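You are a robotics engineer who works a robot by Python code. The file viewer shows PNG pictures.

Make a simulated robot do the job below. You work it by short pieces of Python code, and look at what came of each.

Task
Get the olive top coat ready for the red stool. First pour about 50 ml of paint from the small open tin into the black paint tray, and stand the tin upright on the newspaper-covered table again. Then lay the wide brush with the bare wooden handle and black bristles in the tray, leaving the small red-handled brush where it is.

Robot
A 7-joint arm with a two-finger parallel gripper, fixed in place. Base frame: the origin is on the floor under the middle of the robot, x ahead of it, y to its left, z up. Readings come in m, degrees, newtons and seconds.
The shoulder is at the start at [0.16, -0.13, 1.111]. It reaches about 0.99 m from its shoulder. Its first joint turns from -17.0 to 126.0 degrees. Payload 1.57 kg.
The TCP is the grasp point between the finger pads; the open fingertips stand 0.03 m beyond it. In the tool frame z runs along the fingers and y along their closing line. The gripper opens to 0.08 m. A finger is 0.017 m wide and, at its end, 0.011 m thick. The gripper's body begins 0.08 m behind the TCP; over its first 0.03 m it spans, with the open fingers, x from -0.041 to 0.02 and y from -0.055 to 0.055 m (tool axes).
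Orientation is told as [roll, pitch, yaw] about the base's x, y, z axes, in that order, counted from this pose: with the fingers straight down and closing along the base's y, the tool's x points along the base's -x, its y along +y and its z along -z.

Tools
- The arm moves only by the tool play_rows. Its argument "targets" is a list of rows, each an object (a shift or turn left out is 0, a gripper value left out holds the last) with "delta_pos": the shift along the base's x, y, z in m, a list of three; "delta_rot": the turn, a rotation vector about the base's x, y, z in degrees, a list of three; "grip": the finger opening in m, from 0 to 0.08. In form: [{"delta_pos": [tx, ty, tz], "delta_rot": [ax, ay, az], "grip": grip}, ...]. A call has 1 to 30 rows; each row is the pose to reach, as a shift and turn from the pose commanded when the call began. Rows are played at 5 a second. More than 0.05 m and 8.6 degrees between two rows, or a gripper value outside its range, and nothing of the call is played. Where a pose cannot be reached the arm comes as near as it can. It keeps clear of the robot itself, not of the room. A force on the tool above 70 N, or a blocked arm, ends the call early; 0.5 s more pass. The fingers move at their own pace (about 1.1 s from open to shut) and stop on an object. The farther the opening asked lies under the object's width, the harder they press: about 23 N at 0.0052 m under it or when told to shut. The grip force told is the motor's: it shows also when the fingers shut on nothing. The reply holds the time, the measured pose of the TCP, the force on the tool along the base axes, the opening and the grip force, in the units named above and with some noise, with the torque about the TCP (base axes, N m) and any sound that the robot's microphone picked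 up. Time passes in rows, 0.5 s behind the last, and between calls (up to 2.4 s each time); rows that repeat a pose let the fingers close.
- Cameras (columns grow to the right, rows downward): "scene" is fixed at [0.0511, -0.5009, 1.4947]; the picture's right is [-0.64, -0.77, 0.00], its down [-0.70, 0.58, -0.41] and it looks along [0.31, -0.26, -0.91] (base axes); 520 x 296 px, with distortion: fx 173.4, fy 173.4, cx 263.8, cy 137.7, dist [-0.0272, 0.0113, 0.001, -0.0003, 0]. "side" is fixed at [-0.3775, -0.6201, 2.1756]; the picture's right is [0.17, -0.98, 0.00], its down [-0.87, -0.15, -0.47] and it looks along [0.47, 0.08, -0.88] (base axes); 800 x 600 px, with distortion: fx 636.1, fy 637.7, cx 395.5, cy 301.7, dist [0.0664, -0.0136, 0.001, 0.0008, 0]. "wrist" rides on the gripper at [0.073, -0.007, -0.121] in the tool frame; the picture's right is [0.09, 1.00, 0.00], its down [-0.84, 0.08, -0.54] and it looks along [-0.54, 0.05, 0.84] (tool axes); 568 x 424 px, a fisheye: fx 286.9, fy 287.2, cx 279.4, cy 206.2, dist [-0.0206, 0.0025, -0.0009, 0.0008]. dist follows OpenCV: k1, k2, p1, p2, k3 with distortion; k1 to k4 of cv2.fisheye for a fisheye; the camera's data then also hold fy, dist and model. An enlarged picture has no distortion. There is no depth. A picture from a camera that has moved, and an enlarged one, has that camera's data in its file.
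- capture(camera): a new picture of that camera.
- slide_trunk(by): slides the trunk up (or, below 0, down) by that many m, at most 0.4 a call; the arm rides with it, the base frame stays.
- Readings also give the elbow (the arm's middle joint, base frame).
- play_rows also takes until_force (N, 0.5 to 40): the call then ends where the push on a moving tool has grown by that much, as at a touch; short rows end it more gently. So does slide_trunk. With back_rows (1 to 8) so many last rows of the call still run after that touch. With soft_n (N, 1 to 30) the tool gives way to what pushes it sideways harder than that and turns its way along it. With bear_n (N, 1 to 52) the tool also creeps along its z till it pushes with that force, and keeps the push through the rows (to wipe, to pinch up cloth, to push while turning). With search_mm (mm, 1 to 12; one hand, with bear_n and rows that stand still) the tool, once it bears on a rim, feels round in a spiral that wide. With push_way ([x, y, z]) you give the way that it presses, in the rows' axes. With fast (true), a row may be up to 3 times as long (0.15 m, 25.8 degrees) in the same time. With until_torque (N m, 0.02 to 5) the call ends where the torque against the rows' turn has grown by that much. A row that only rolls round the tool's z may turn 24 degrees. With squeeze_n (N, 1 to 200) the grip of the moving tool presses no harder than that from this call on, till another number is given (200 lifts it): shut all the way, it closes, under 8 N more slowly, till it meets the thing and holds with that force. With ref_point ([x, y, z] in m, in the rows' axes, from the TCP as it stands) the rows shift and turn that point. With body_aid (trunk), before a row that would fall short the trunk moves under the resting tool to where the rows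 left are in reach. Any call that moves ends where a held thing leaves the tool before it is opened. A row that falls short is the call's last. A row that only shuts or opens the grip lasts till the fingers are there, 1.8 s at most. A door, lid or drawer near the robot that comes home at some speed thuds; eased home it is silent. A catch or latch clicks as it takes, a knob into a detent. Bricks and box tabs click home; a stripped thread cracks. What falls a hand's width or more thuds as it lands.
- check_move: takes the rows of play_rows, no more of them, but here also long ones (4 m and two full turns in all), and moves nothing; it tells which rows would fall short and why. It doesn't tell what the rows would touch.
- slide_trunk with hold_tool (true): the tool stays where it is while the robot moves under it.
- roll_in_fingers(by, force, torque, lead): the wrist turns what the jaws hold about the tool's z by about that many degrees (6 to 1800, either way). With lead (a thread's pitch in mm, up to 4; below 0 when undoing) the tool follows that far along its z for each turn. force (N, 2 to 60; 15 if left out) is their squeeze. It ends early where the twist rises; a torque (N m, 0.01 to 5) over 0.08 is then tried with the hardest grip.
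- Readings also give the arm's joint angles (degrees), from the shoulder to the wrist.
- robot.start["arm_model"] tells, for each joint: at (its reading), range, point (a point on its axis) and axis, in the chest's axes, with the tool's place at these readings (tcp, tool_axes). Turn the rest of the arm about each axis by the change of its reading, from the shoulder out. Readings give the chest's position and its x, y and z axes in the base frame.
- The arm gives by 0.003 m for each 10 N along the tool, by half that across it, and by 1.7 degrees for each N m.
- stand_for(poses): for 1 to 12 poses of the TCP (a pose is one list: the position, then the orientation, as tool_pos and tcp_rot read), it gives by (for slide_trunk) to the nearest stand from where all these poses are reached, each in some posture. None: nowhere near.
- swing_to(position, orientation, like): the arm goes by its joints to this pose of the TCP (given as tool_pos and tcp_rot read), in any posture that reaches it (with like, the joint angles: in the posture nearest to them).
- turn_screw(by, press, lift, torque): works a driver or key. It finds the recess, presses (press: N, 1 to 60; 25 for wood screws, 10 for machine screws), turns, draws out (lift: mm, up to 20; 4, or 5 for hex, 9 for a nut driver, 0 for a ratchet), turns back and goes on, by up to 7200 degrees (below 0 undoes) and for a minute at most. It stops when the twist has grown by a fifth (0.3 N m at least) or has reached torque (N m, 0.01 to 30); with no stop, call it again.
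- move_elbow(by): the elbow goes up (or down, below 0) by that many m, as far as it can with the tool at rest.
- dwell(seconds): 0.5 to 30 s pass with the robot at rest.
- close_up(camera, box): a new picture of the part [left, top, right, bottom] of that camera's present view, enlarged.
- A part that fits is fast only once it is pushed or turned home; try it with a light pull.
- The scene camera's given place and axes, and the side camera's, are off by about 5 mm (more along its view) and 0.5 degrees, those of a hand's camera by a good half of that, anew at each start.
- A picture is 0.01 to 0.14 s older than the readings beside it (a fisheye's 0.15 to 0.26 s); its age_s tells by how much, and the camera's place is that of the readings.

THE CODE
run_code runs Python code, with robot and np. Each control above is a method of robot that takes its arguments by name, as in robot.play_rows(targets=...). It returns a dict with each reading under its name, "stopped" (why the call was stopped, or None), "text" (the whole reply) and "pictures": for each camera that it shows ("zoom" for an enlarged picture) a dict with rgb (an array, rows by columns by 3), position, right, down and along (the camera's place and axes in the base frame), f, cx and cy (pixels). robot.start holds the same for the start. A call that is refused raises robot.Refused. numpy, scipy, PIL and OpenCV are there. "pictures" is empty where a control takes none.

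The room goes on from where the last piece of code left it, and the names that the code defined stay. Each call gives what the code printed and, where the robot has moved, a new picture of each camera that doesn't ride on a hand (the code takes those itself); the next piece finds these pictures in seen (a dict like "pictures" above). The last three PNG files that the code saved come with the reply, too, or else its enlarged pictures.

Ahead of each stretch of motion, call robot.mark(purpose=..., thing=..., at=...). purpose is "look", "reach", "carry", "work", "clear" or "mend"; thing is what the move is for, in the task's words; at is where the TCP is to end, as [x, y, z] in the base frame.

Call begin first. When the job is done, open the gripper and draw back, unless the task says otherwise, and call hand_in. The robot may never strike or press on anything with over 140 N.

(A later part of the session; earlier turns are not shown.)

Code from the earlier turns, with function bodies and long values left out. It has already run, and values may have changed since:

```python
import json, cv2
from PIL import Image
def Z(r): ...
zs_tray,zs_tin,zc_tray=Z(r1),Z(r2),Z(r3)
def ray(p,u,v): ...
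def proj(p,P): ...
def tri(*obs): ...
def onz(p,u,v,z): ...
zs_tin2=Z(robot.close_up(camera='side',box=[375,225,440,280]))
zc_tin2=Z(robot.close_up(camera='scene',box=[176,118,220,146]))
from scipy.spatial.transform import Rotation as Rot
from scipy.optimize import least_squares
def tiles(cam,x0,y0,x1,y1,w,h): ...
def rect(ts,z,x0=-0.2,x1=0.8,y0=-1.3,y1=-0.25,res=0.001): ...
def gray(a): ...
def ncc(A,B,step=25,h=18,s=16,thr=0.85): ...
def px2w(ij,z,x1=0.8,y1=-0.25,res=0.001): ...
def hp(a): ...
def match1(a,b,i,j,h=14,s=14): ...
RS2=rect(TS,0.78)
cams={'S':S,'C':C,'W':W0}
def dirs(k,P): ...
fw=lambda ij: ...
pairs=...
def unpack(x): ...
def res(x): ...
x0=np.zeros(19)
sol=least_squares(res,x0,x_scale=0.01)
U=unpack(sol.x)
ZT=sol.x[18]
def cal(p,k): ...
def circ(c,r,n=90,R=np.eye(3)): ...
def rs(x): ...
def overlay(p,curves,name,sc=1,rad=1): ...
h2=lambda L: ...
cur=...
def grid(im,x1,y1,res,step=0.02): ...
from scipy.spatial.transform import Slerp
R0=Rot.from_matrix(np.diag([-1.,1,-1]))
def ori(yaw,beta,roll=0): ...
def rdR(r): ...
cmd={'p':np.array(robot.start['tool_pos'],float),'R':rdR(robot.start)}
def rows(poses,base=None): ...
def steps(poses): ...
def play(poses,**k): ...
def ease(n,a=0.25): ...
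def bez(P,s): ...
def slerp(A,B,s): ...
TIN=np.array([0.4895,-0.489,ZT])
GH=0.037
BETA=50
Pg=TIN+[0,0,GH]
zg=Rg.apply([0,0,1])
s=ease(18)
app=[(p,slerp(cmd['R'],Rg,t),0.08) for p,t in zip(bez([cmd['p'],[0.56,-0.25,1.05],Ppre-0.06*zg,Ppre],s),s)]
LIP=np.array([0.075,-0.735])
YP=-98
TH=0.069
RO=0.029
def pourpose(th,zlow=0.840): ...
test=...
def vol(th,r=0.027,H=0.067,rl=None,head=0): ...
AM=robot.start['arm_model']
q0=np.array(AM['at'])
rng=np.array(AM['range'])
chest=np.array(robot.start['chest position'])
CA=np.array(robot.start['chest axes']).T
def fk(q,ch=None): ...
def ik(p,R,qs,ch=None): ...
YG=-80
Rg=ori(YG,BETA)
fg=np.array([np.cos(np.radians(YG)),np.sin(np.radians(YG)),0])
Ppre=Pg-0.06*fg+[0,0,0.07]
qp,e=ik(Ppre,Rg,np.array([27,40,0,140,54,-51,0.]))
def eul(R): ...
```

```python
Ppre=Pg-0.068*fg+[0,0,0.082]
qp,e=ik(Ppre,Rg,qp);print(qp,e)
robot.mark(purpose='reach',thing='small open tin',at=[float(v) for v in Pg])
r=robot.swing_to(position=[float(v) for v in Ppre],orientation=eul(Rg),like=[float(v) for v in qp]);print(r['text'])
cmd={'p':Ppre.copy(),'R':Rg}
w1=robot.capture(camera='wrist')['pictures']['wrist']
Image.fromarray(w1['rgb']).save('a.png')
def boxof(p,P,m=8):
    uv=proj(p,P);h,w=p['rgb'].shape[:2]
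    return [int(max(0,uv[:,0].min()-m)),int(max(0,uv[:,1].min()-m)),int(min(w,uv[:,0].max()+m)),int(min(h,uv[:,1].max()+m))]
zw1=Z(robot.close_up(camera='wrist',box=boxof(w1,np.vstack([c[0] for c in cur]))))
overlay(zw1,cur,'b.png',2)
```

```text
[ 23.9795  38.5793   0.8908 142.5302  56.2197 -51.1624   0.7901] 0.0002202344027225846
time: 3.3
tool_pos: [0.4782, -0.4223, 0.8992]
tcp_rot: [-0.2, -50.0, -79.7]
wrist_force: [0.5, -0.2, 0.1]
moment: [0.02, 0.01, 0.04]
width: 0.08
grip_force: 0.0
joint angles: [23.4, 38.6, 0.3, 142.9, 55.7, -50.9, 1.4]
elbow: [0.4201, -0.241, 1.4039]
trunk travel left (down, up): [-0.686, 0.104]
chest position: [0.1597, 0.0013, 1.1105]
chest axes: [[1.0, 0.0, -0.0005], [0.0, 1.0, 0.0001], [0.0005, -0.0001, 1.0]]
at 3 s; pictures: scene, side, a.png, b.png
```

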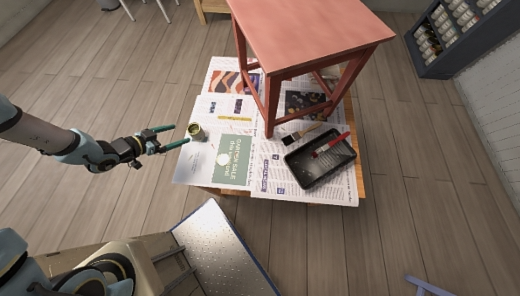

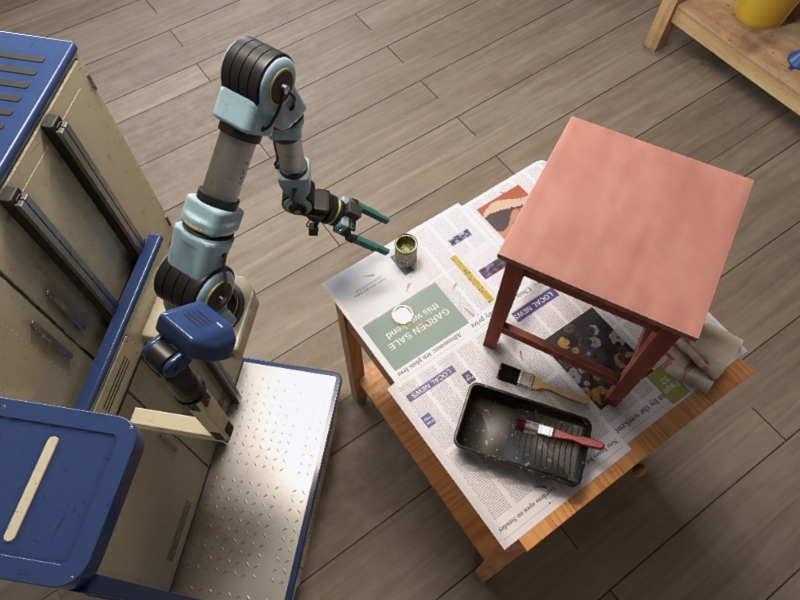

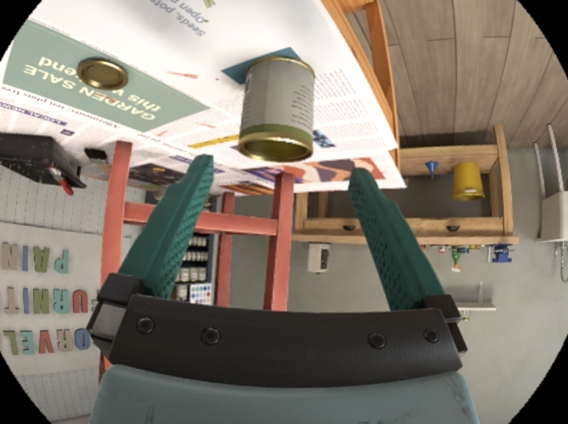

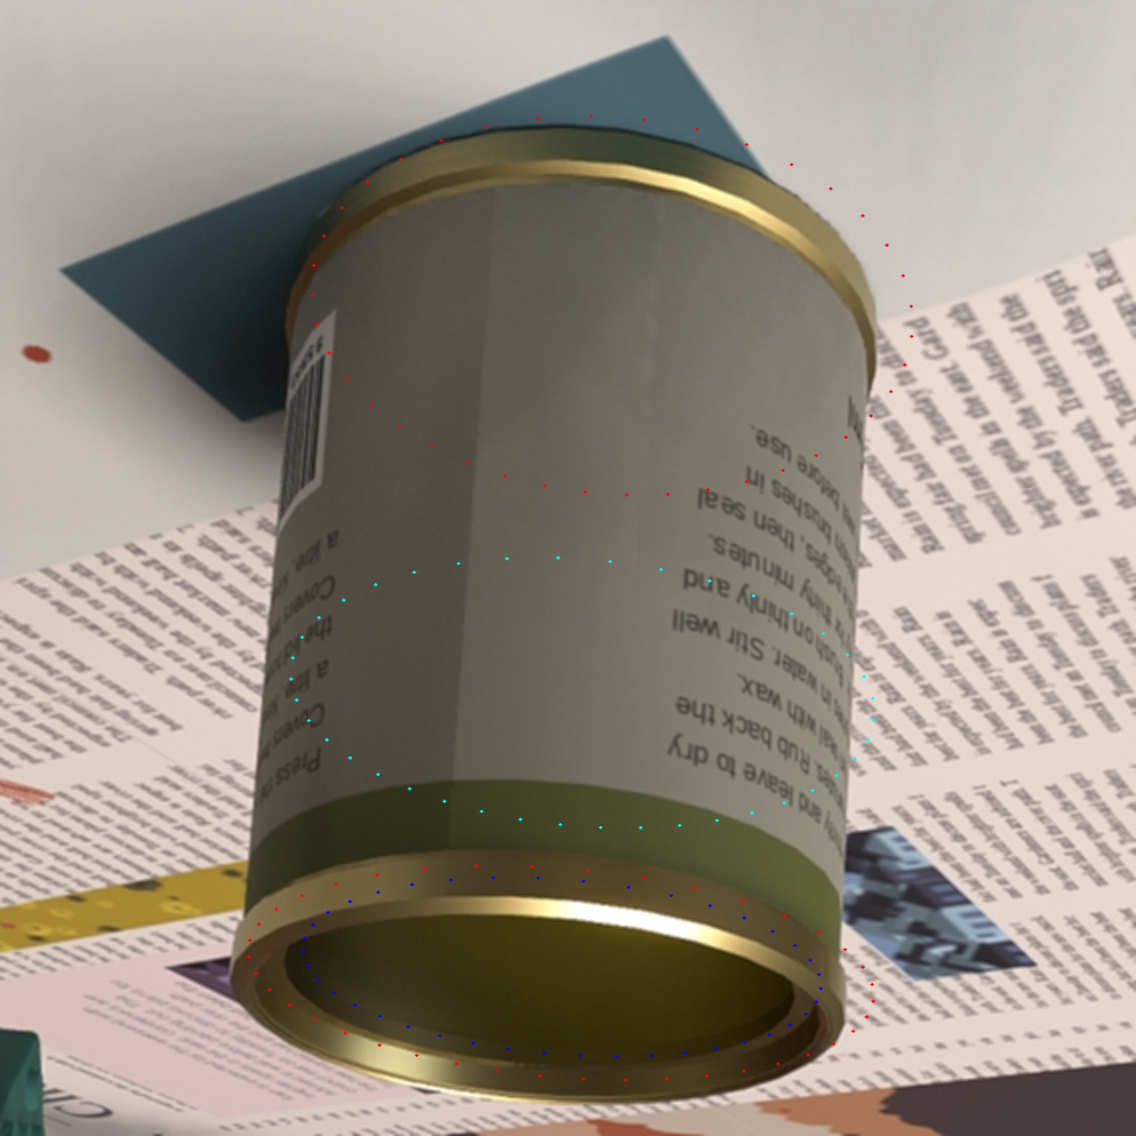

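```python
zw1t=[Z(robot.close_up(camera='wrist',box=b)) for b in ([0,30,140,170],[100,0,260,160],[240,40,400,200])]
RW3=rect(zw1t,0.78)
Image.fromarray(RW3[:700,:700]).save('a.png')
M3=ncc(RS2,RW3,step=12,h=12,s=12,thr=0.7)
H,inl=cv2.findHomography(M3[:,:2],M3[:,2:4],cv2.RANSAC,0.8);M3=M3[inl.ravel()>0];print(len(M3))
cams['W1']=zw1t[0];Wrot={'W':rdR(robot.start),'W1':Rg}
pairs.append(('S',dirs('S',px2w(M3[:,:2],.78)),'W1',dirs('W1',px2w(M3[:,2:4],.78)),'t',0.001))
def unpack(x):
    U={k:(x[6*i:6*i+3],Rot.from_rotvec(x[6*i+3:6*i+6])) for i,k in enumerate('SC')}
    for n,(k,R) in enumerate(Wrot.items()):
        e=x[19+6*n:25+6*n];U[k]=(R.apply(x[12:15])+e[:3],Rot.from_rotvec(R.apply(x[15:18])+e[3:]))
    return U
def solve():
    global sol,U,ZT
    n=len(Wrot)
    sol=least_squares(lambda x:np.r_[res(x),x[19:]/np.tile([.0004]*3+[np.radians(.1)]*3,n)],np.r_[x0,np.zeros(6*n)],x_scale=0.01);U=unpack(sol.x);ZT=sol.x[18]
    cov=np.linalg.inv(sol.jac.T@sol.jac)
    print('zt',ZT,np.sqrt(cov[18,18]),'rms',np.sqrt(np.mean(sol.fun**2)))
    for k in U: print(k,U[k][0].round(4),np.degrees(U[k][1].as_rotvec()).round(2))
solve()
def calw(p,R):
    q=dict(p);q['position']=np.array(p['position'])+R.apply(sol.x[12:15]);D=Rot.from_rotvec(R.apply(sol.x[15:18]))
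    for a in('right','down','along'): q[a]=D.apply(np.array(p[a]))
    return q
cS=cal(zs_tin2,'S');cC=cal(zc_tin2,'C');cW1=cal(zw1,'W1')
hh=lambda L:[((u+.5)/2-.5,(v+.5)/2-.5) for u,v in L]
top=[(cS,[(383,91),(255,198),(511,200),(300,117),(470,119)]),(cC,[(230,45),(135,122),(290,95),(160,69),(274,62)]),(cW1,hh([(231,975),(845,1020),(540,901),(550,1100),(350,1067),(750,1087),(350,909),(750,944)]))]
bot=[(cW1,hh([(570,126),(420,150),(740,160)]))]
def rs(x):
    r=[]
    for L,z in((top,x[3]),(bot,ZT)):
        for p,pts in L:
            for u,v in pts: r.append(np.linalg.norm(onz(p,u,v,z)[:2]-x[:2])-x[2])
    return np.array(r)
s=least_squares(rs,[0.49,-0.49,0.03,0.85]);print(s.x,(s.fun*1000).round(1))
print([p['position'] for p in zw1t],zw1['position'])
```

```text
258
zt 0.7802089735604334 0.0010234784106193647 rms 0.32974247114912075
S [-0.0012  0.0055  0.0017] [ 0.12  0.09 -0.29]
C [ 0.0007  0.0007 -0.0037] [-0.17  0.34 -0.36]
W [-0.0008 -0.0011  0.0008] [ 0.09 -0.05 -0.24]
W1 [-0.0012  0.0009 -0.0001] [ 0.37 -0.49  0.1 ]
[ 0.4869 -0.4895  0.0293  0.8505] [-0.  -0.  -0.6 -0.1 -0.1 -0.8  0.   1.4 -0.4  0.6 -0.5  0.4 -0.3 -0.3 -0.3  0.5 -0.4 -0.2  0.3 -0.1  0.8]
[array([ 0.4464, -0.2855,  0.9202]), array([ 0.4464, -0.2855,  0.9202]), array([ 0.4464, -0.2855,  0.9202])] [ 0.4464 -0.2855  0.9202]
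at 3 s; pictures: a.png
```

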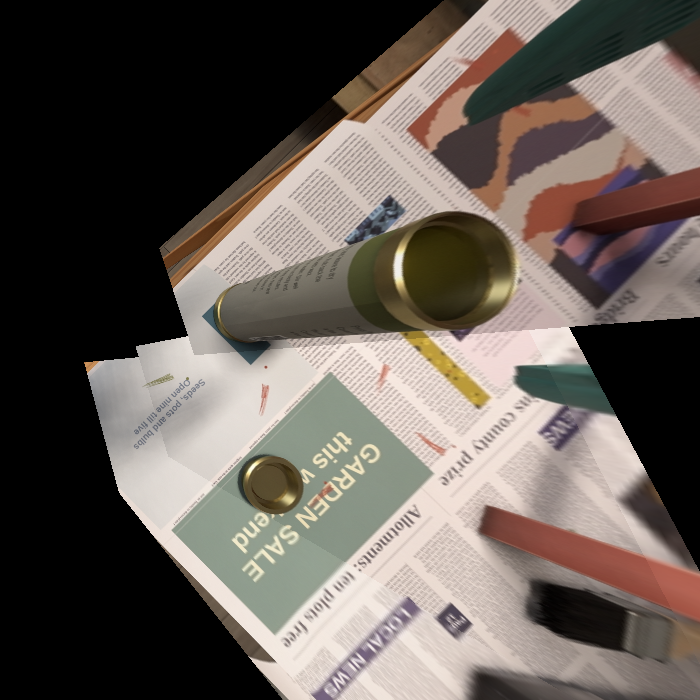

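```python
TIN=np.array([0.487,-0.4895,0.7802]);TH=0.070;Pg=TIN+[0,0,GH]
robot.mark(purpose='reach',thing='small open tin',at=[float(v) for v in Pg])
s=ease(7,0.35);P=[(p,Rg,0.08) for p in bez([cmd['p'],Pg-0.04*Rg.apply([0,0,1]),Pg],s)]+[(Pg,Rg,0.0)]
print(steps(P))
r=play(P,squeeze_n=20)
w2=robot.capture(camera='wrist')['pictures']['wrist'];Image.fromarray(w2['rgb']).save('a.png')
zs_g=Z(robot.close_up(camera='side',box=[375,225,440,280]));Image.fromarray(zs_g['rgb']).save('b.png')
```

```text
(np.float64(0.0235), np.float64(0.0))
time: 6.4
tool_pos: [0.4892, -0.4896, 0.8173]
tcp_rot: [-0.1, -49.9, -79.7]
wrist_force: [-0.7, 0.3, 0.8]
moment: [0.02, -0.03, 0.0]
width: 0.0536
grip_force: 18.0
joint angles: [30.2, 53.2, -2.4, 131.8, 44.1, -52.0, 6.3]
elbow: [0.4578, -0.3026, 1.3234]
joints allow a turn about the tool's z of: [250.0, -250.0]
trunk travel left (down, up): [-0.686, 0.104]
chest position: [0.1597, 0.0012, 1.1106]
chest axes: [[1.0, 0.0, -0.0004], [0.0, 1.0, 0.0001], [0.0004, -0.0001, 1.0]]
at 6 s; pictures: scene, side, a.png, b.png
```

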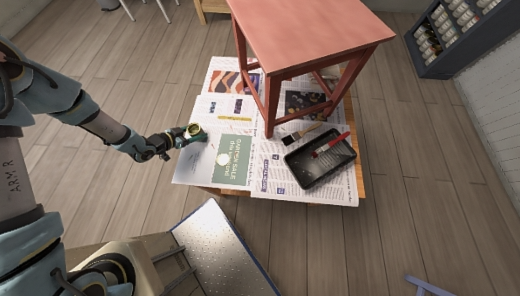

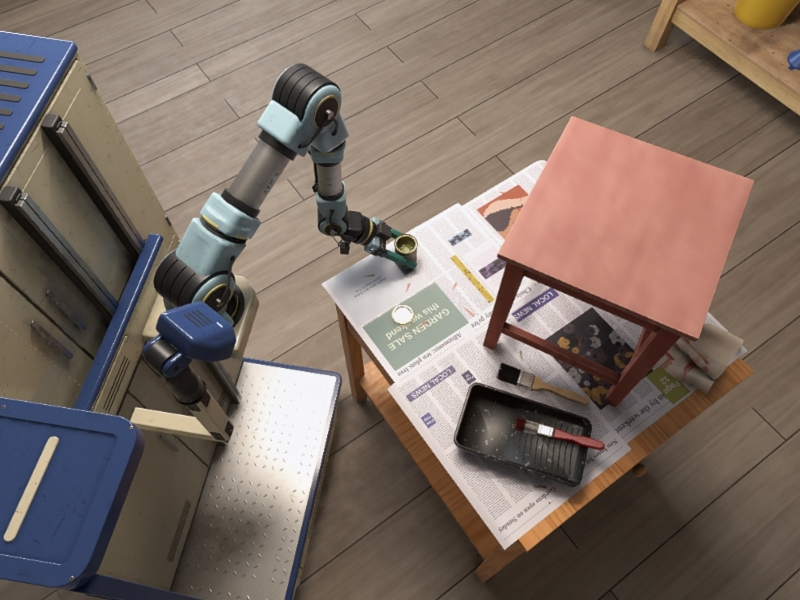

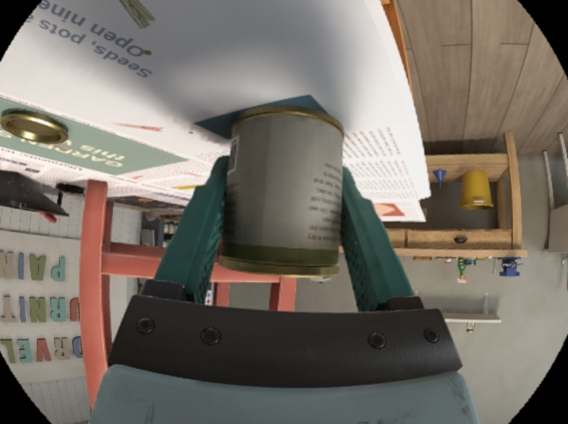

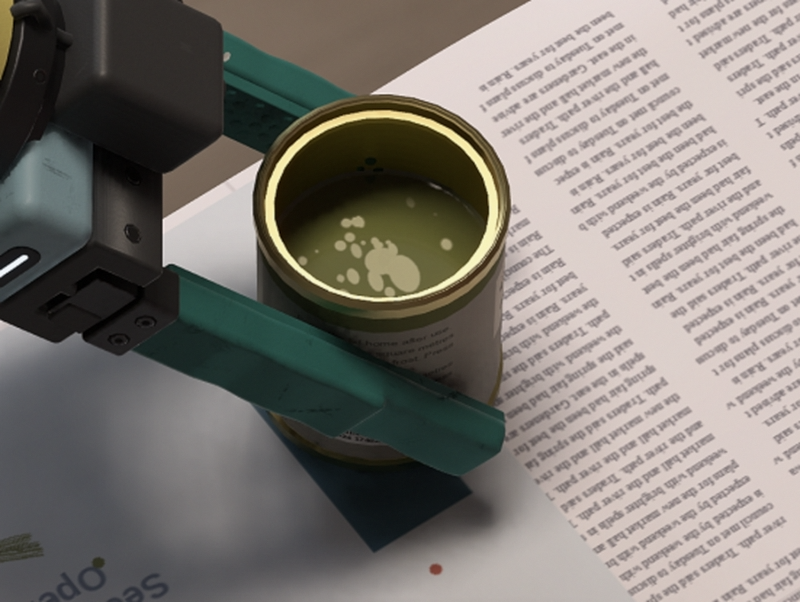

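```python
a,b=cal(zs_tray,'S'),cal(zc_tray,'C')
cs=[onz(a,u,v,0.825) for u,v in[(186,168),(121,392),(580,541),(626,303)]];print(np.round(cs,3))
print('red tip',tri((a,348,318),(b,233,149)))
LIP=np.array([0.071,-0.730])
pe,Re=pourpose(30)
s=ease(26,0.3);pts=bez([Pg,Pg+[0,0,0.12],[0.33,-0.54,0.89],[0.13,-0.63,0.892],pe],s)
sm=lambda t:(lambda u:u*u*(3-2*u))(float(np.clip(t,0,1)))
carry=[(p,ori(YG+(YP-YG)*sm((t-0.08)/0.8),BETA-30*sm((i-16)/9))) for i,(p,t) in enumerate(zip(pts,s))]
print(steps(carry));print(robot.check_move(targets=rows(carry+[pourpose(50),pourpose(72)]))['text'])
q=np.array(r['joint angles'])
for p,R in carry[::2]+carry[-1:]:
    q,e=ik(p,R,q);print(p.round(3),q.round(0),round(e,1),'leg',round(np.linalg.norm(p[:2]-[0.274,-0.712]),3))
```

```text
[[ 0.156 -0.695  0.825]
 [ 0.015 -0.674  0.825]
 [-0.025 -0.934  0.825]
 [ 0.116 -0.955  0.825]]
red tip (array([ 0.0896, -0.8019,  0.8014]), [0.0016, 0.0016])
(np.float64(0.0276), np.float64(4.98))
every row is in reach
[ 0.487 -0.49   0.819] [ 31.  53.  -2. 132.  44. -52.   6.] 0.0 leg 0.308
[ 0.486 -0.49   0.833] [ 31.  51.  -2. 133.  45. -52.   4.] 0.0 leg 0.307
[ 0.476 -0.493  0.86 ] [ 33.  46.  -2. 135.  45. -50.   3.] 0.0 leg 0.298
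[ 0.444 -0.505  0.884] [ 37.  42.  -2. 140.  41. -50.   2.] 0.0 leg 0.268
[ 0.394 -0.523  0.895] [ 44.  39.  -3. 143.  35. -51.   4.] 0.0 leg 0.224
[ 0.343 -0.544  0.898] [ 51.  39.  -4. 145.  29. -52.   5.] 0.0 leg 0.182
[ 0.292 -0.565  0.897] [ 59.  39.  -5. 145.  23. -53.   6.] 0.0 leg 0.148
[ 0.242 -0.588  0.895] [ 67.  39.  -5. 144.  18. -52.   6.] 0.0 leg 0.128
[ 0.193 -0.612  0.893] [ 76.  40.  -5. 142.  13. -51.   5.] 0.0 leg 0.129
[ 0.146 -0.638  0.89 ] [ 84.  39.  -5. 137.   7. -42.   4.] 0.0 leg 0.148
[ 0.11  -0.661  0.889] [ 91.  38.  -3. 129.   2. -24.   3.] 0.0 leg 0.172
[ 0.088 -0.678  0.887] [ 97.  38.  -1. 120.  -1.  -6.   2.] 0.0 leg 0.189
[ 0.078 -0.687  0.887] [ 99.  40.   0. 113.  -1.   6.   1.] 0.0 leg 0.198
[ 0.077 -0.689  0.887] [ 99.  40.   0. 112.  -1.   8.   0.] 0.0 leg 0.199
at 6 s; pictures: scene, side
```

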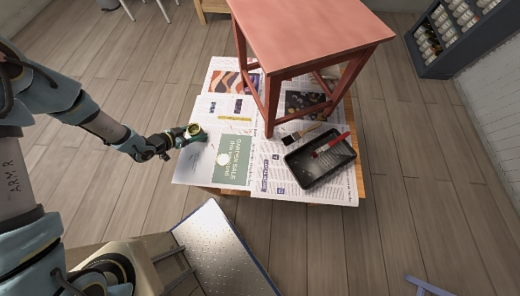

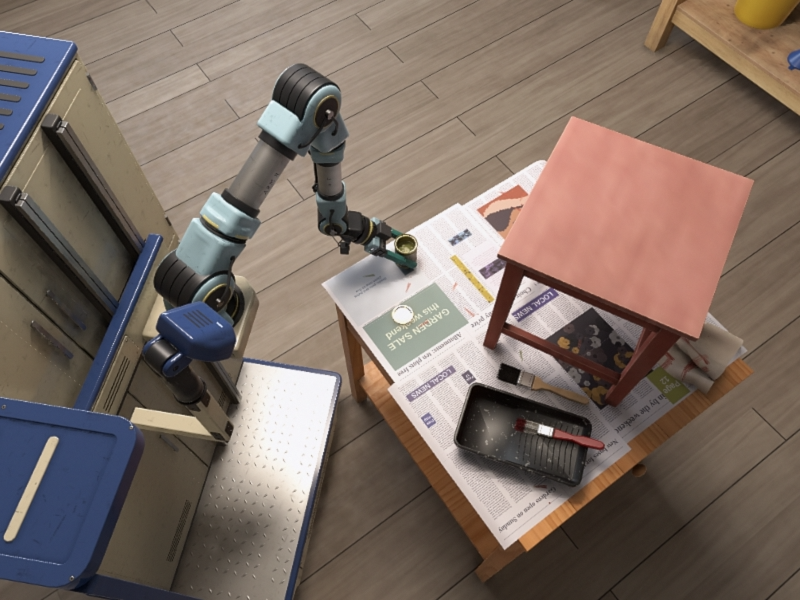

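```python
CP=[Pg,Pg+[0,0,0.11],[0.33,-0.56,0.88],[0.13,-0.64,0.889],pe]
pts=bez(CP,s)
carry=[(p,ori(YG+(YP-YG)*sm((t-0.08)/0.8),BETA-30*sm((i-16)/9))) for i,(p,t) in enumerate(zip(pts,s))]
robot.mark(purpose='carry',thing='small open tin',at=[float(v) for v in pe])
r=play(carry);print(pe)
d0=robot.dwell(seconds=3);print(d0['text'])
w3=robot.capture(camera='wrist')['pictures']['wrist'];Image.fromarray(w3['rgb']).save('a.png');R3=cmd['R']
zs3=Z(robot.close_up(camera='side',box=[420,350,553,450]));Image.fromarray(zs3['rgb']).save('b.png')
zc3=Z(robot.close_up(camera='scene',box=[265,140,352,190]));Image.fromarray(zc3['rgb']).save('c.png')
```

```text
time: 11.9
tool_pos: [0.077, -0.6892, 0.8863]
tcp_rot: [0.3, -20.0, -98.3]
wrist_force: [-0.4, -0.4, -1.7]
moment: [-0.02, 0.01, -0.03]
width: 0.0536
grip_force: 19.0
joint angles: [103.3, 39.9, 5.9, 112.5, -21.8, 8.4, 19.8]
elbow: [0.0965, -0.4099, 1.3955]
joints allow a turn about the tool's z of: [240.0, -230.0]
trunk travel left (down, up): [-0.686, 0.104]
chest position: [0.1585, 0.0003, 1.1114]
chest axes: [[1.0, 0.0, -0.0001], [0.0, 1.0, 0.0005], [0.0001, -0.0005, 1.0]]
[ 0.0768 -0.6888  0.8865]
time: 14.9
tool_pos: [0.0772, -0.6891, 0.8863]
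tcp_rot: [0.3, -20.0, -98.2]
wrist_force: [-0.5, -0.6, -0.5]
mean force: [-0.16, -0.07, -1.46]
moment: [-0.02, 0.0, 0.0]
width: 0.0536
grip_force: 18.3
joint angles: [103.2, 39.9, 5.8, 112.6, -21.7, 8.3, 19.8]
elbow: [0.0965, -0.4099, 1.3955]
trunk travel left (down, up): [-0.686, 0.104]
chest position: [0.1585, 0.0003, 1.1113]
chest axes: [[1.0, 0.0, -0.0001], [0.0, 1.0, 0.0005], [0.0001, -0.0005, 1.0]]
at 15 s; pictures: scene, side, a.png, b.png, c.png
```

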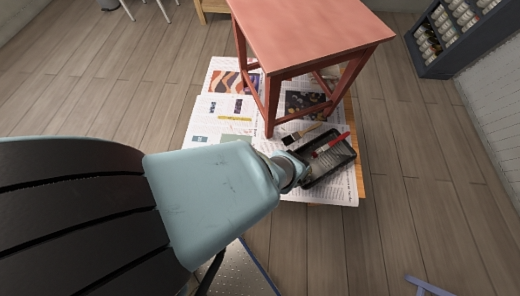

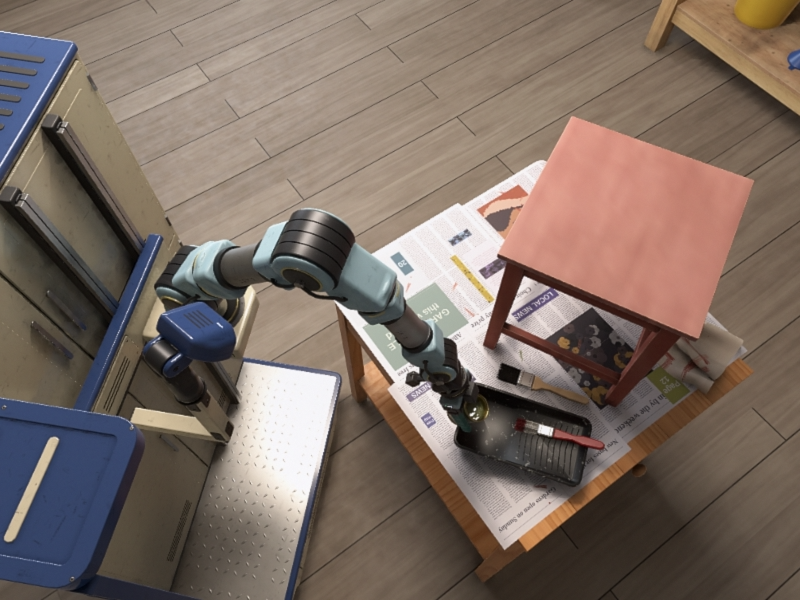

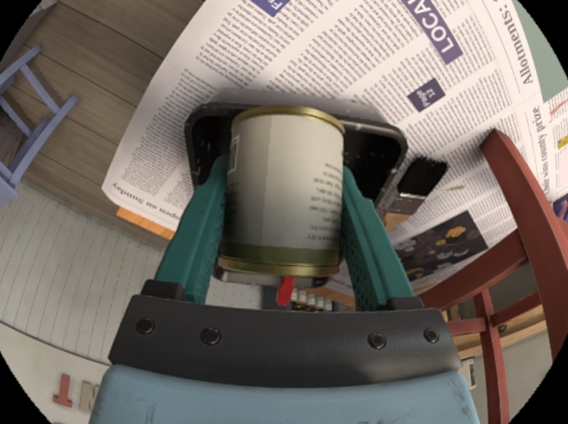

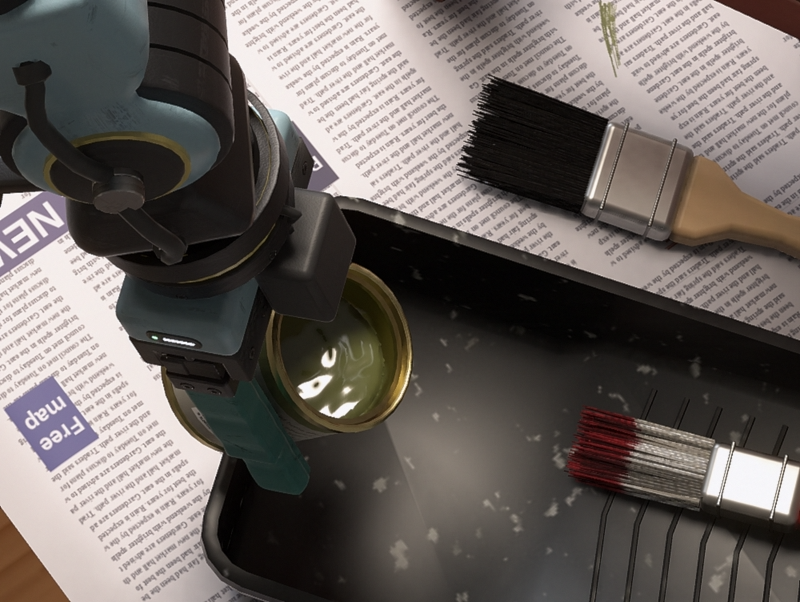

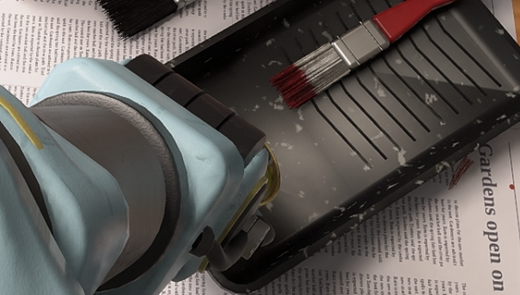

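```python
def tinframe(p,R):
    Rt=(R*Rg.inv());return p-Rt.apply([0,0,GH]),Rt
def tincurves(p,R,h0,r=0.0272):
    b,Rt=tinframe(p,R);M=Rt.as_matrix()
    c=circ([0,0,0],r,60);up=M.T@np.array([0,0,1.]);c[:,2]=h0-(c[:,0]*up[0]+c[:,1]*up[1])/up[2]
    c=c[(c[:,2]>0)&(c[:,2]<TH)]
    return [(circ(b+M@[0,0,TH],0.029,40,M),(255,0,0)),(circ(b,0.029,40,M),(255,0,0)),(b+c@M.T,(0,255,255))]
pm=np.array(d0['tool_pos']);Rm=rdR(d0)
cv_=tincurves(pm,Rm,0.040)+[(np.array([[*LIP,z] for z in np.linspace(0.783,0.86,8)]),(255,255,0))]
overlay(cal(zs3,'S'),cv_,'a.png',3);Image.open('a.png').crop((450,700,1500,1700)).save('a.png')
zw3=[Z(robot.close_up(camera='wrist',box=b)) for b in ([340,40,480,180],[170,0,320,150],[370,130,540,300],[430,220,568,370],[90,90,220,230])]
zw3tin=Z(robot.close_up(camera='wrist',box=[170,90,420,290]))
rim=np.vstack([np.linspace(cs[i],cs[(i+1)%4],20) for i in range(4)])
overlay(calw(zw3tin,R3),cv_[:2]+[(rim,(0,255,0))],'b.png',2)
overlay(zw3[2],[],'c.png',2)
```

```text
at 15 s; pictures: a.png, b.png, c.png
```

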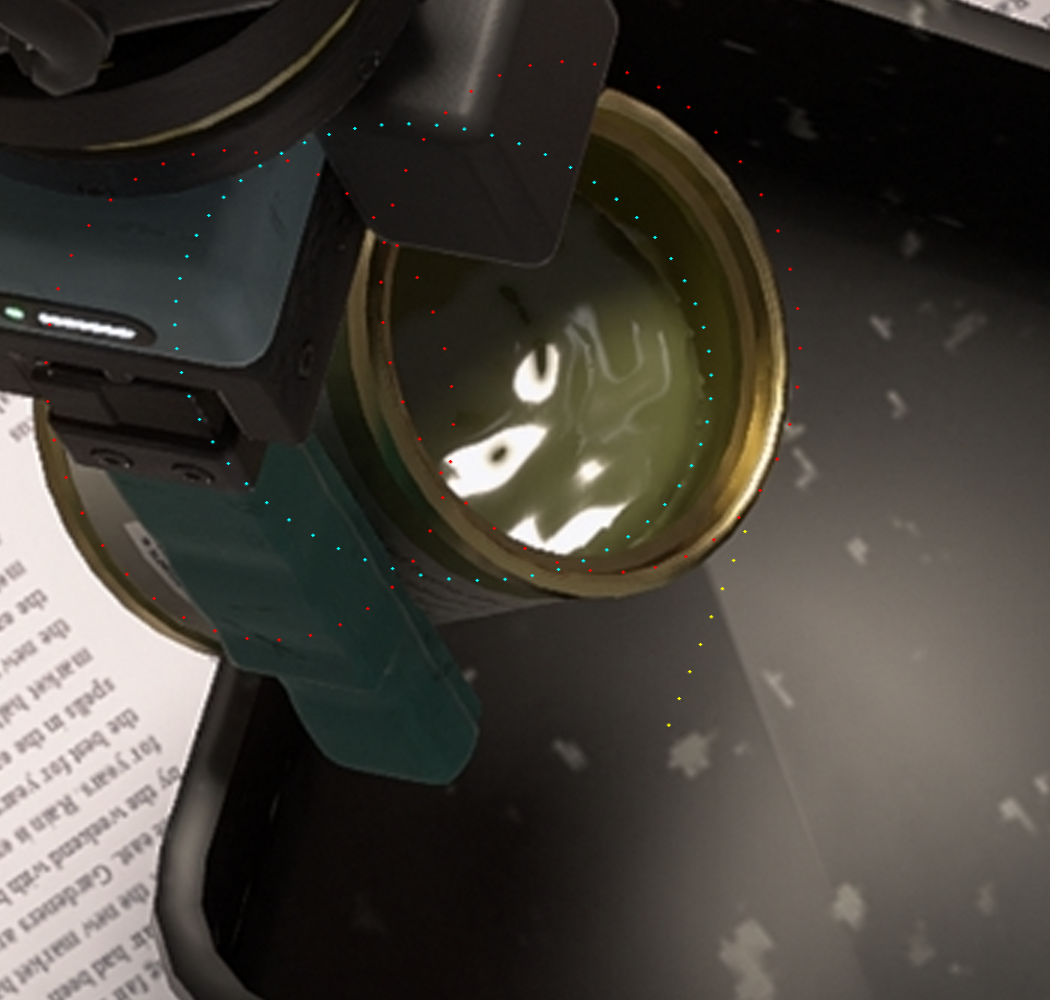

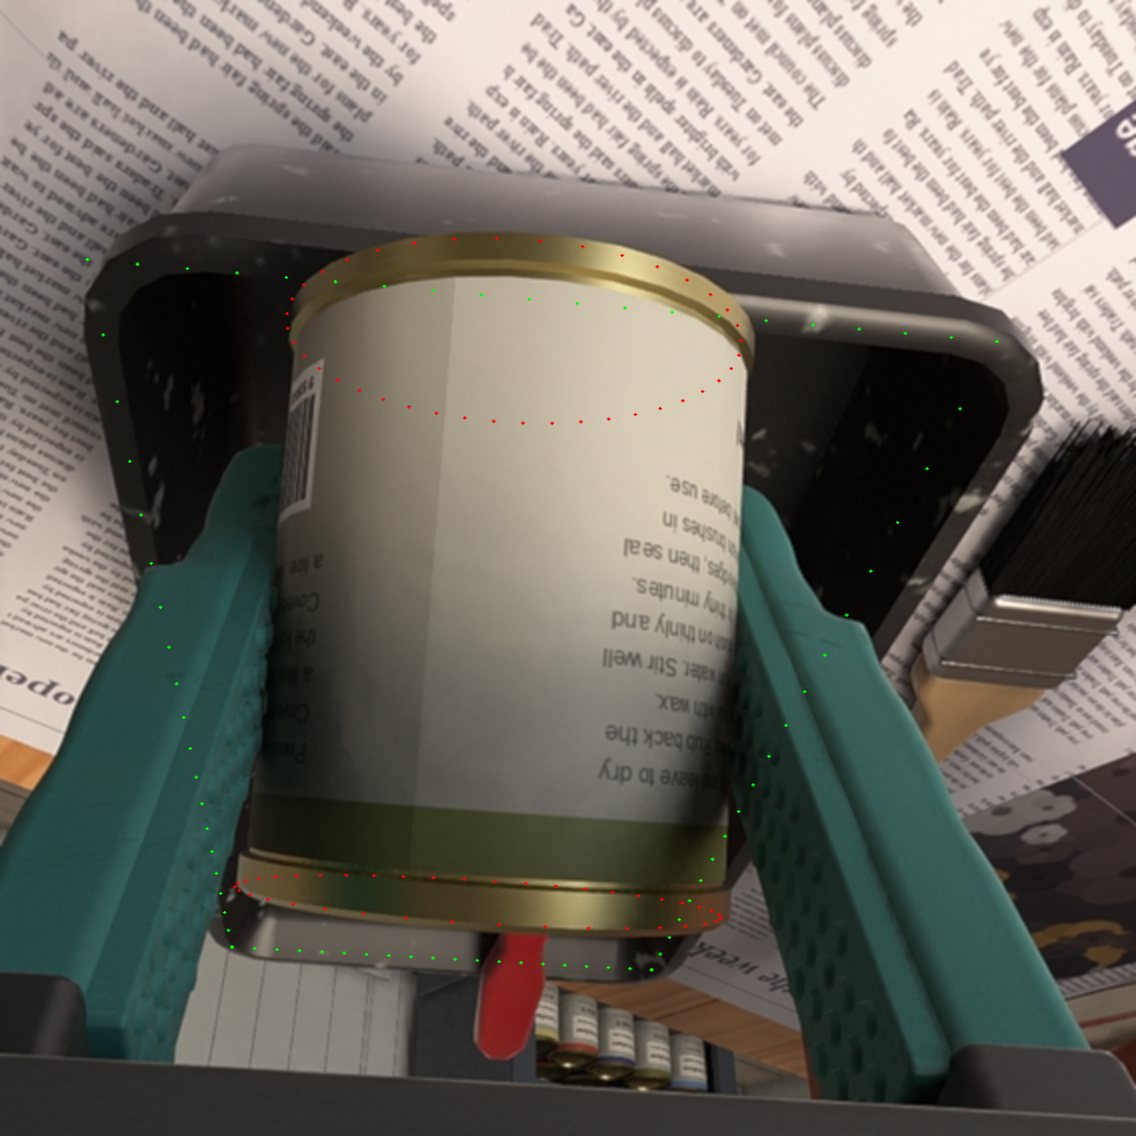

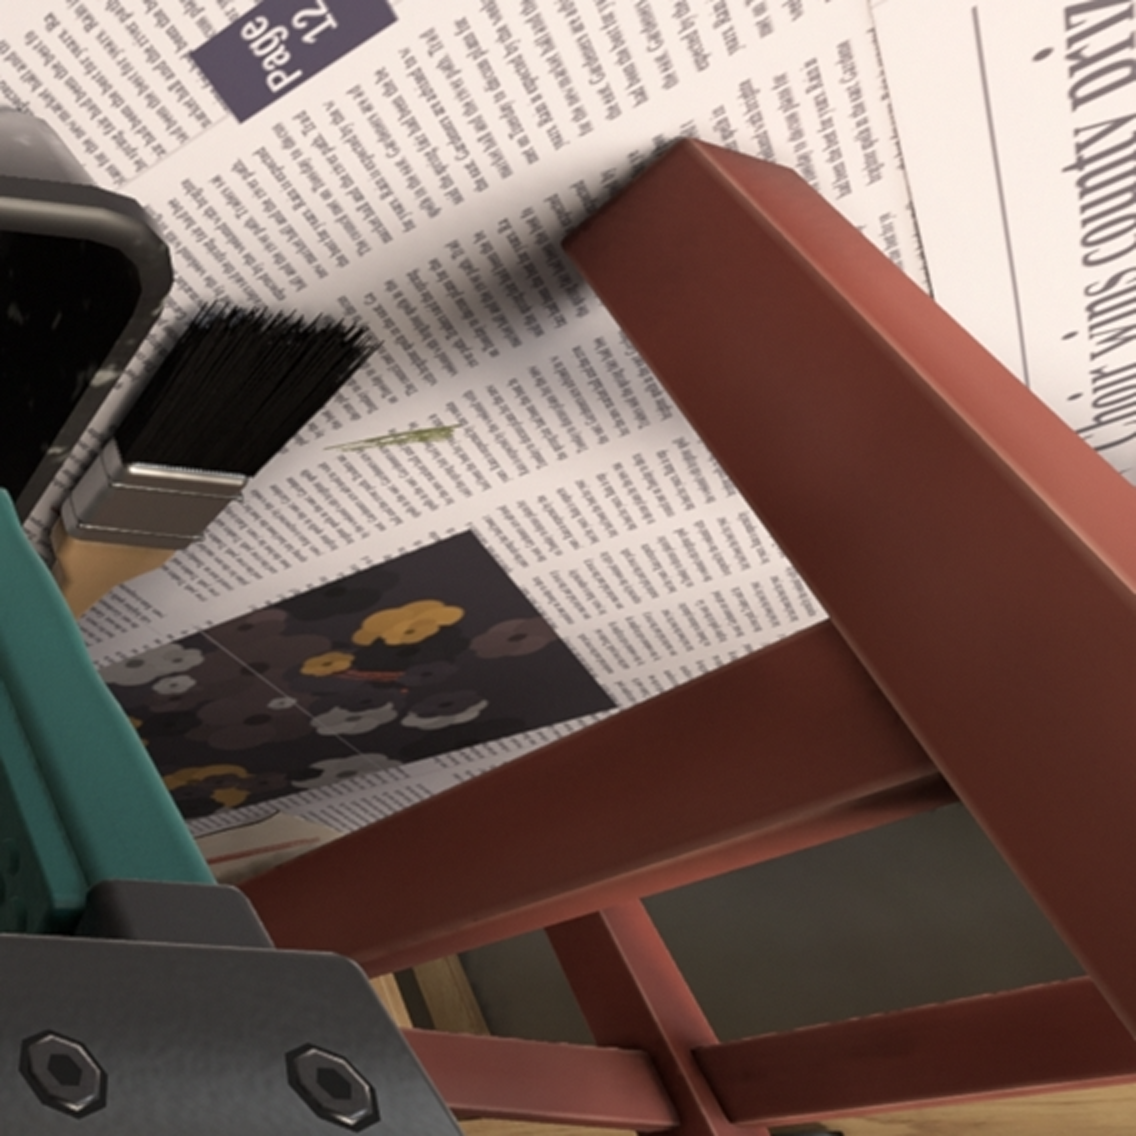

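```python
ths=[32,35.5,39,42,44.5,46.5,48,49.5,51,52.3,53.6,54.9,56.2,57.5,58.7,59.8,60.8,61.6,62]
P=[pourpose(t) for t in ths]
robot.mark(purpose='work',thing='pour paint from the small open tin into the black paint tray',at=[float(v) for v in pourpose(66)[0]])
r=play(P)
zs4=Z(robot.close_up(camera='side',box=[430,370,563,470]));Image.fromarray(zs4['rgb']).save('a.png')
d1=robot.dwell(seconds=3);print(d1['text'])
w4=robot.capture(camera='wrist')['pictures']['wrist'];Image.fromarray(w4['rgb']).save('b.png');R4=cmd['R']
zs5=Z(robot.close_up(camera='side',box=[430,370,563,470]));Image.fromarray(zs5['rgb']).save('c.png')
```

```text
time: 19.6
tool_pos: [0.0784, -0.6882, 0.8811]
tcp_rot: [0.1, 12.1, -98.1]
wrist_force: [0.0, 0.2, -1.4]
moment: [-0.01, 0.01, -0.01]
width: 0.0536
grip_force: 17.9
joint angles: [108.0, 51.8, 15.1, 85.8, -14.0, 56.5, 9.9]
elbow: [0.064, -0.4555, 1.3307]
joints allow a turn about the tool's z of: [210.0, -200.0]
trunk travel left (down, up): [-0.686, 0.104]
chest position: [0.1585, 0.0002, 1.1114]
chest axes: [[1.0, 0.0, -0.0001], [0.0, 1.0, 0.0007], [0.0001, -0.0007, 1.0]]
time: 22.9
tool_pos: [0.0784, -0.6882, 0.8811]
tcp_rot: [0.1, 12.1, -98.1]
wrist_force: [-0.1, -0.7, -1.5]
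mean force: [-0.12, 0.01, -1.09]
moment: [0.01, 0.0, 0.02]
width: 0.0532
grip_force: 18.2
joint angles: [108.0, 51.8, 15.1, 85.8, -14.0, 56.5, 9.9]
elbow: [0.064, -0.4555, 1.3307]
trunk travel left (down, up): [-0.686, 0.104]
chest position: [0.1585, 0.0002, 1.1114]
chest axes: [[1.0, 0.0, -0.0001], [0.0, 1.0, 0.0006], [0.0001, -0.0006, 1.0]]
at 23 s; pictures: scene, side, a.png, b.png, c.png
```

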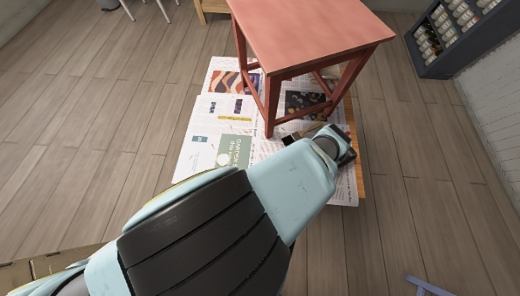

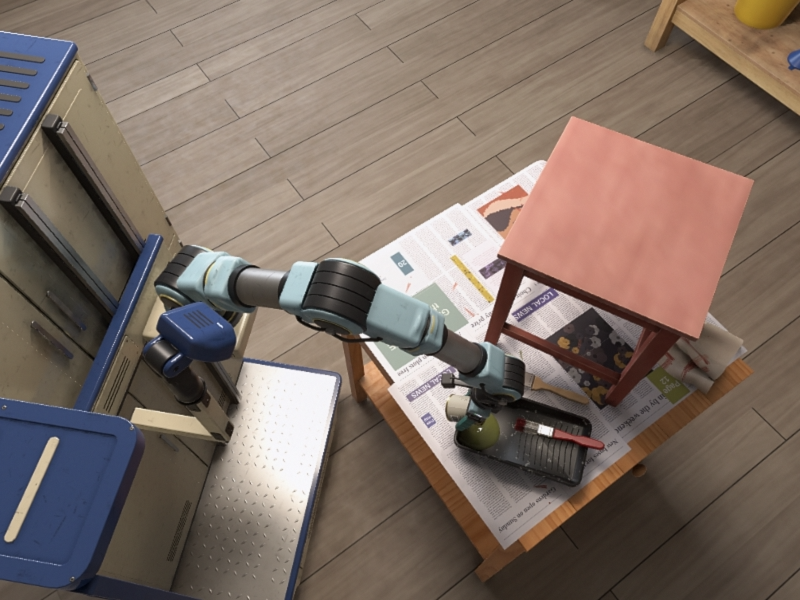

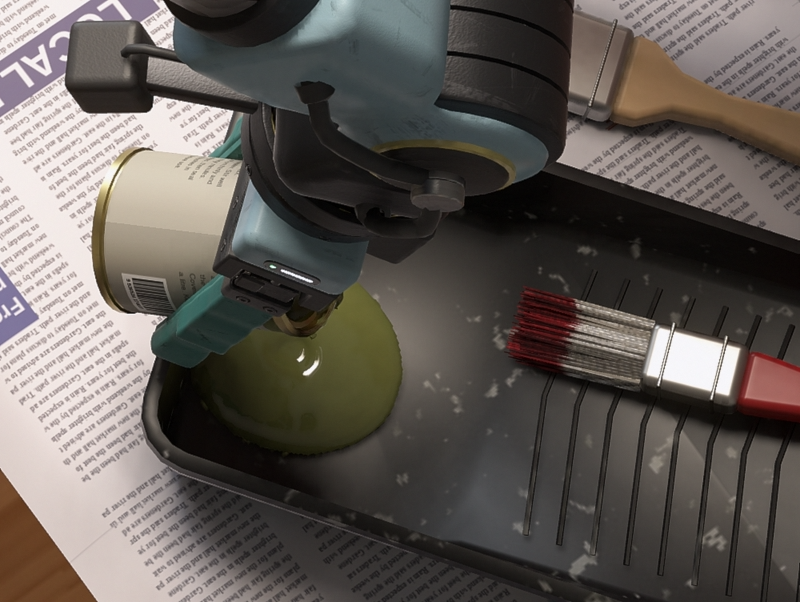

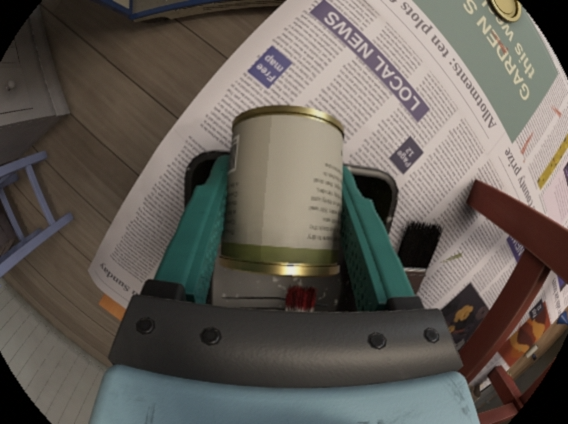

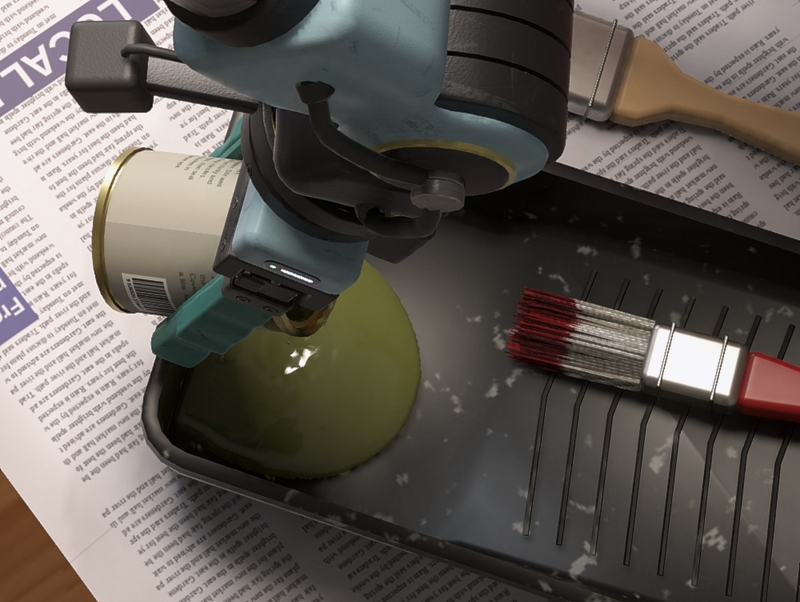

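```python
zw4=[Z(robot.close_up(camera='wrist',box=b)) for b in ([350,120,490,260],[220,0,380,130],[380,190,560,370],[100,150,220,300])]
r=play([pourpose(t) for t in(62.6,63.6,64.7,65.8,66.7,67.2)])
d2=robot.dwell(seconds=3.5);print(d2['text'])
zs6=Z(robot.close_up(camera='side',box=[430,370,563,470]));Image.fromarray(zs6['rgb']).save('c.png')
```

```text
time: 26.8
tool_pos: [0.0769, -0.689, 0.8825]
tcp_rot: [-0.1, 17.0, -98.2]
wrist_force: [-0.2, 0.2, -1.2]
moment: [0.01, -0.02, 0.02]
width: 0.0532
grip_force: 18.2
joint angles: [107.5, 54.5, 14.9, 80.8, -13.2, 63.6, 9.1]
elbow: [0.0665, -0.4679, 1.3106]
joints allow a turn about the tool's z of: [210.0, -190.0]
trunk travel left (down, up): [-0.686, 0.104]
chest position: [0.1585, 0.0002, 1.1114]
chest axes: [[1.0, 0.0, -0.0001], [0.0, 1.0, 0.0007], [0.0001, -0.0007, 1.0]]
time: 30.3
tool_pos: [0.077, -0.6892, 0.8824]
tcp_rot: [-0.1, 17.0, -98.2]
wrist_force: [0.9, -0.9, -1.1]
mean force: [0.12, 0.14, -0.71]
moment: [0.01, 0.03, 0.02]
width: 0.0532
grip_force: 18.1
joint angles: [107.4, 54.5, 14.9, 80.8, -13.2, 63.6, 9.1]
elbow: [0.0665, -0.4679, 1.3106]
trunk travel left (down, up): [-0.686, 0.104]
chest position: [0.1585, 0.0002, 1.1114]
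chest axes: [[1.0, 0.0, -0.0001], [0.0, 1.0, 0.0007], [0.0001, -0.0007, 1.0]]
at 30 s; pictures: scene, side, c.png
```

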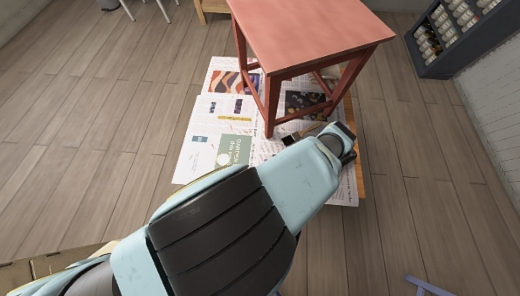

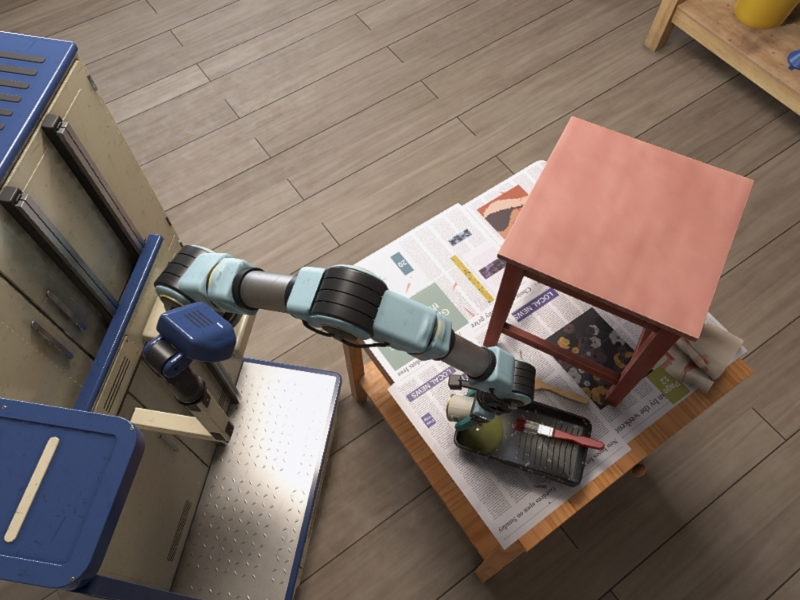

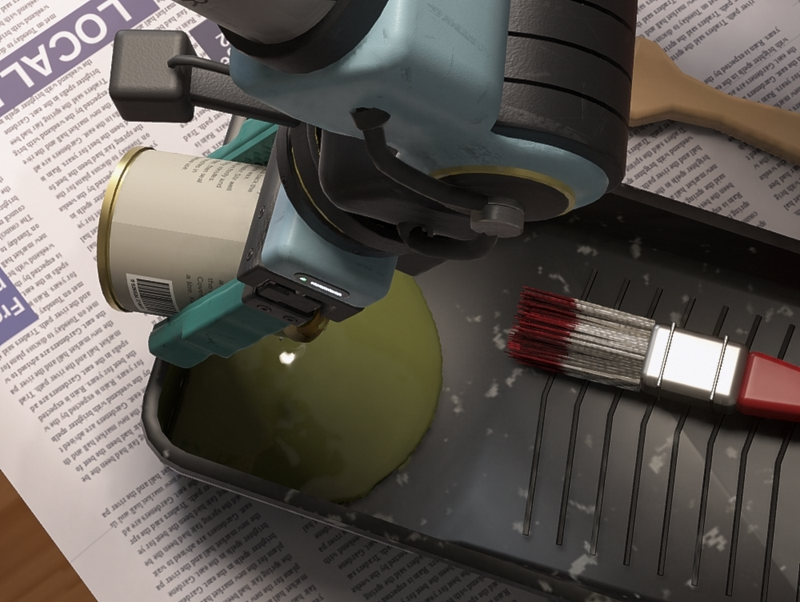

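```python
robot.mark(purpose='work',thing='tip the small open tin back to end the pour',at=[float(v) for v in pourpose(30)[0]])
r=play([pourpose(t) for t in(64.5,60,54.5,49,43.5,38.5,34.5,31.5,30)])
d3=robot.dwell(seconds=2);print(d3['text'])
zs7=Z(robot.close_up(camera='side',box=[420,350,553,450]));Image.fromarray(zs7['rgb']).save('b.png')
pm=np.array(d3['tool_pos']);Rm=rdR(d3)
cv_=tincurves(pm+[-0.003,0.001,0],Rm,0.0185)
z7=cal(zs7,'S');z7['rgb']=(255*(z7['rgb']/255.)**0.6).astype(np.uint8)
overlay(z7,cv_,'a.png',4);Image.open('a.png').crop((950,950,1750,1800)).save('a.png')
```

```text
time: 32.5
tool_pos: [0.0773, -0.6878, 0.8874]
tcp_rot: [0.0, -20.0, -98.0]
wrist_force: [-0.3, 0.1, -0.5]
moment: [-0.01, 0.01, 0.01]
width: 0.0532
grip_force: 18.3
joint angles: [102.5, 39.6, 5.0, 112.8, -19.9, 8.2, 18.1]
elbow: [0.1018, -0.4114, 1.3975]
joints allow a turn about the tool's z of: [240.0, -230.0]
trunk travel left (down, up): [-0.686, 0.104]
chest position: [0.1585, 0.0003, 1.1114]
chest axes: [[1.0, 0.0, -0.0001], [0.0, 1.0, 0.0005], [0.0001, -0.0005, 1.0]]
time: 34.5
tool_pos: [0.0771, -0.688, 0.8875]
tcp_rot: [0.0, -19.8, -98.2]
wrist_force: [-0.4, 0.0, -0.8]
mean force: [-0.05, -0.04, -0.82]
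moment: [0.01, 0.0, -0.01]
width: 0.0532
grip_force: 17.9
joint angles: [102.5, 39.6, 5.0, 112.8, -19.8, 8.3, 18.0]
elbow: [0.1018, -0.4114, 1.3975]
trunk travel left (down, up): [-0.686, 0.104]
chest position: [0.1585, 0.0003, 1.1113]
chest axes: [[1.0, 0.0, -0.0001], [0.0, 1.0, 0.0005], [0.0001, -0.0005, 1.0]]
at 35 s; pictures: scene, side, b.png, a.png
```

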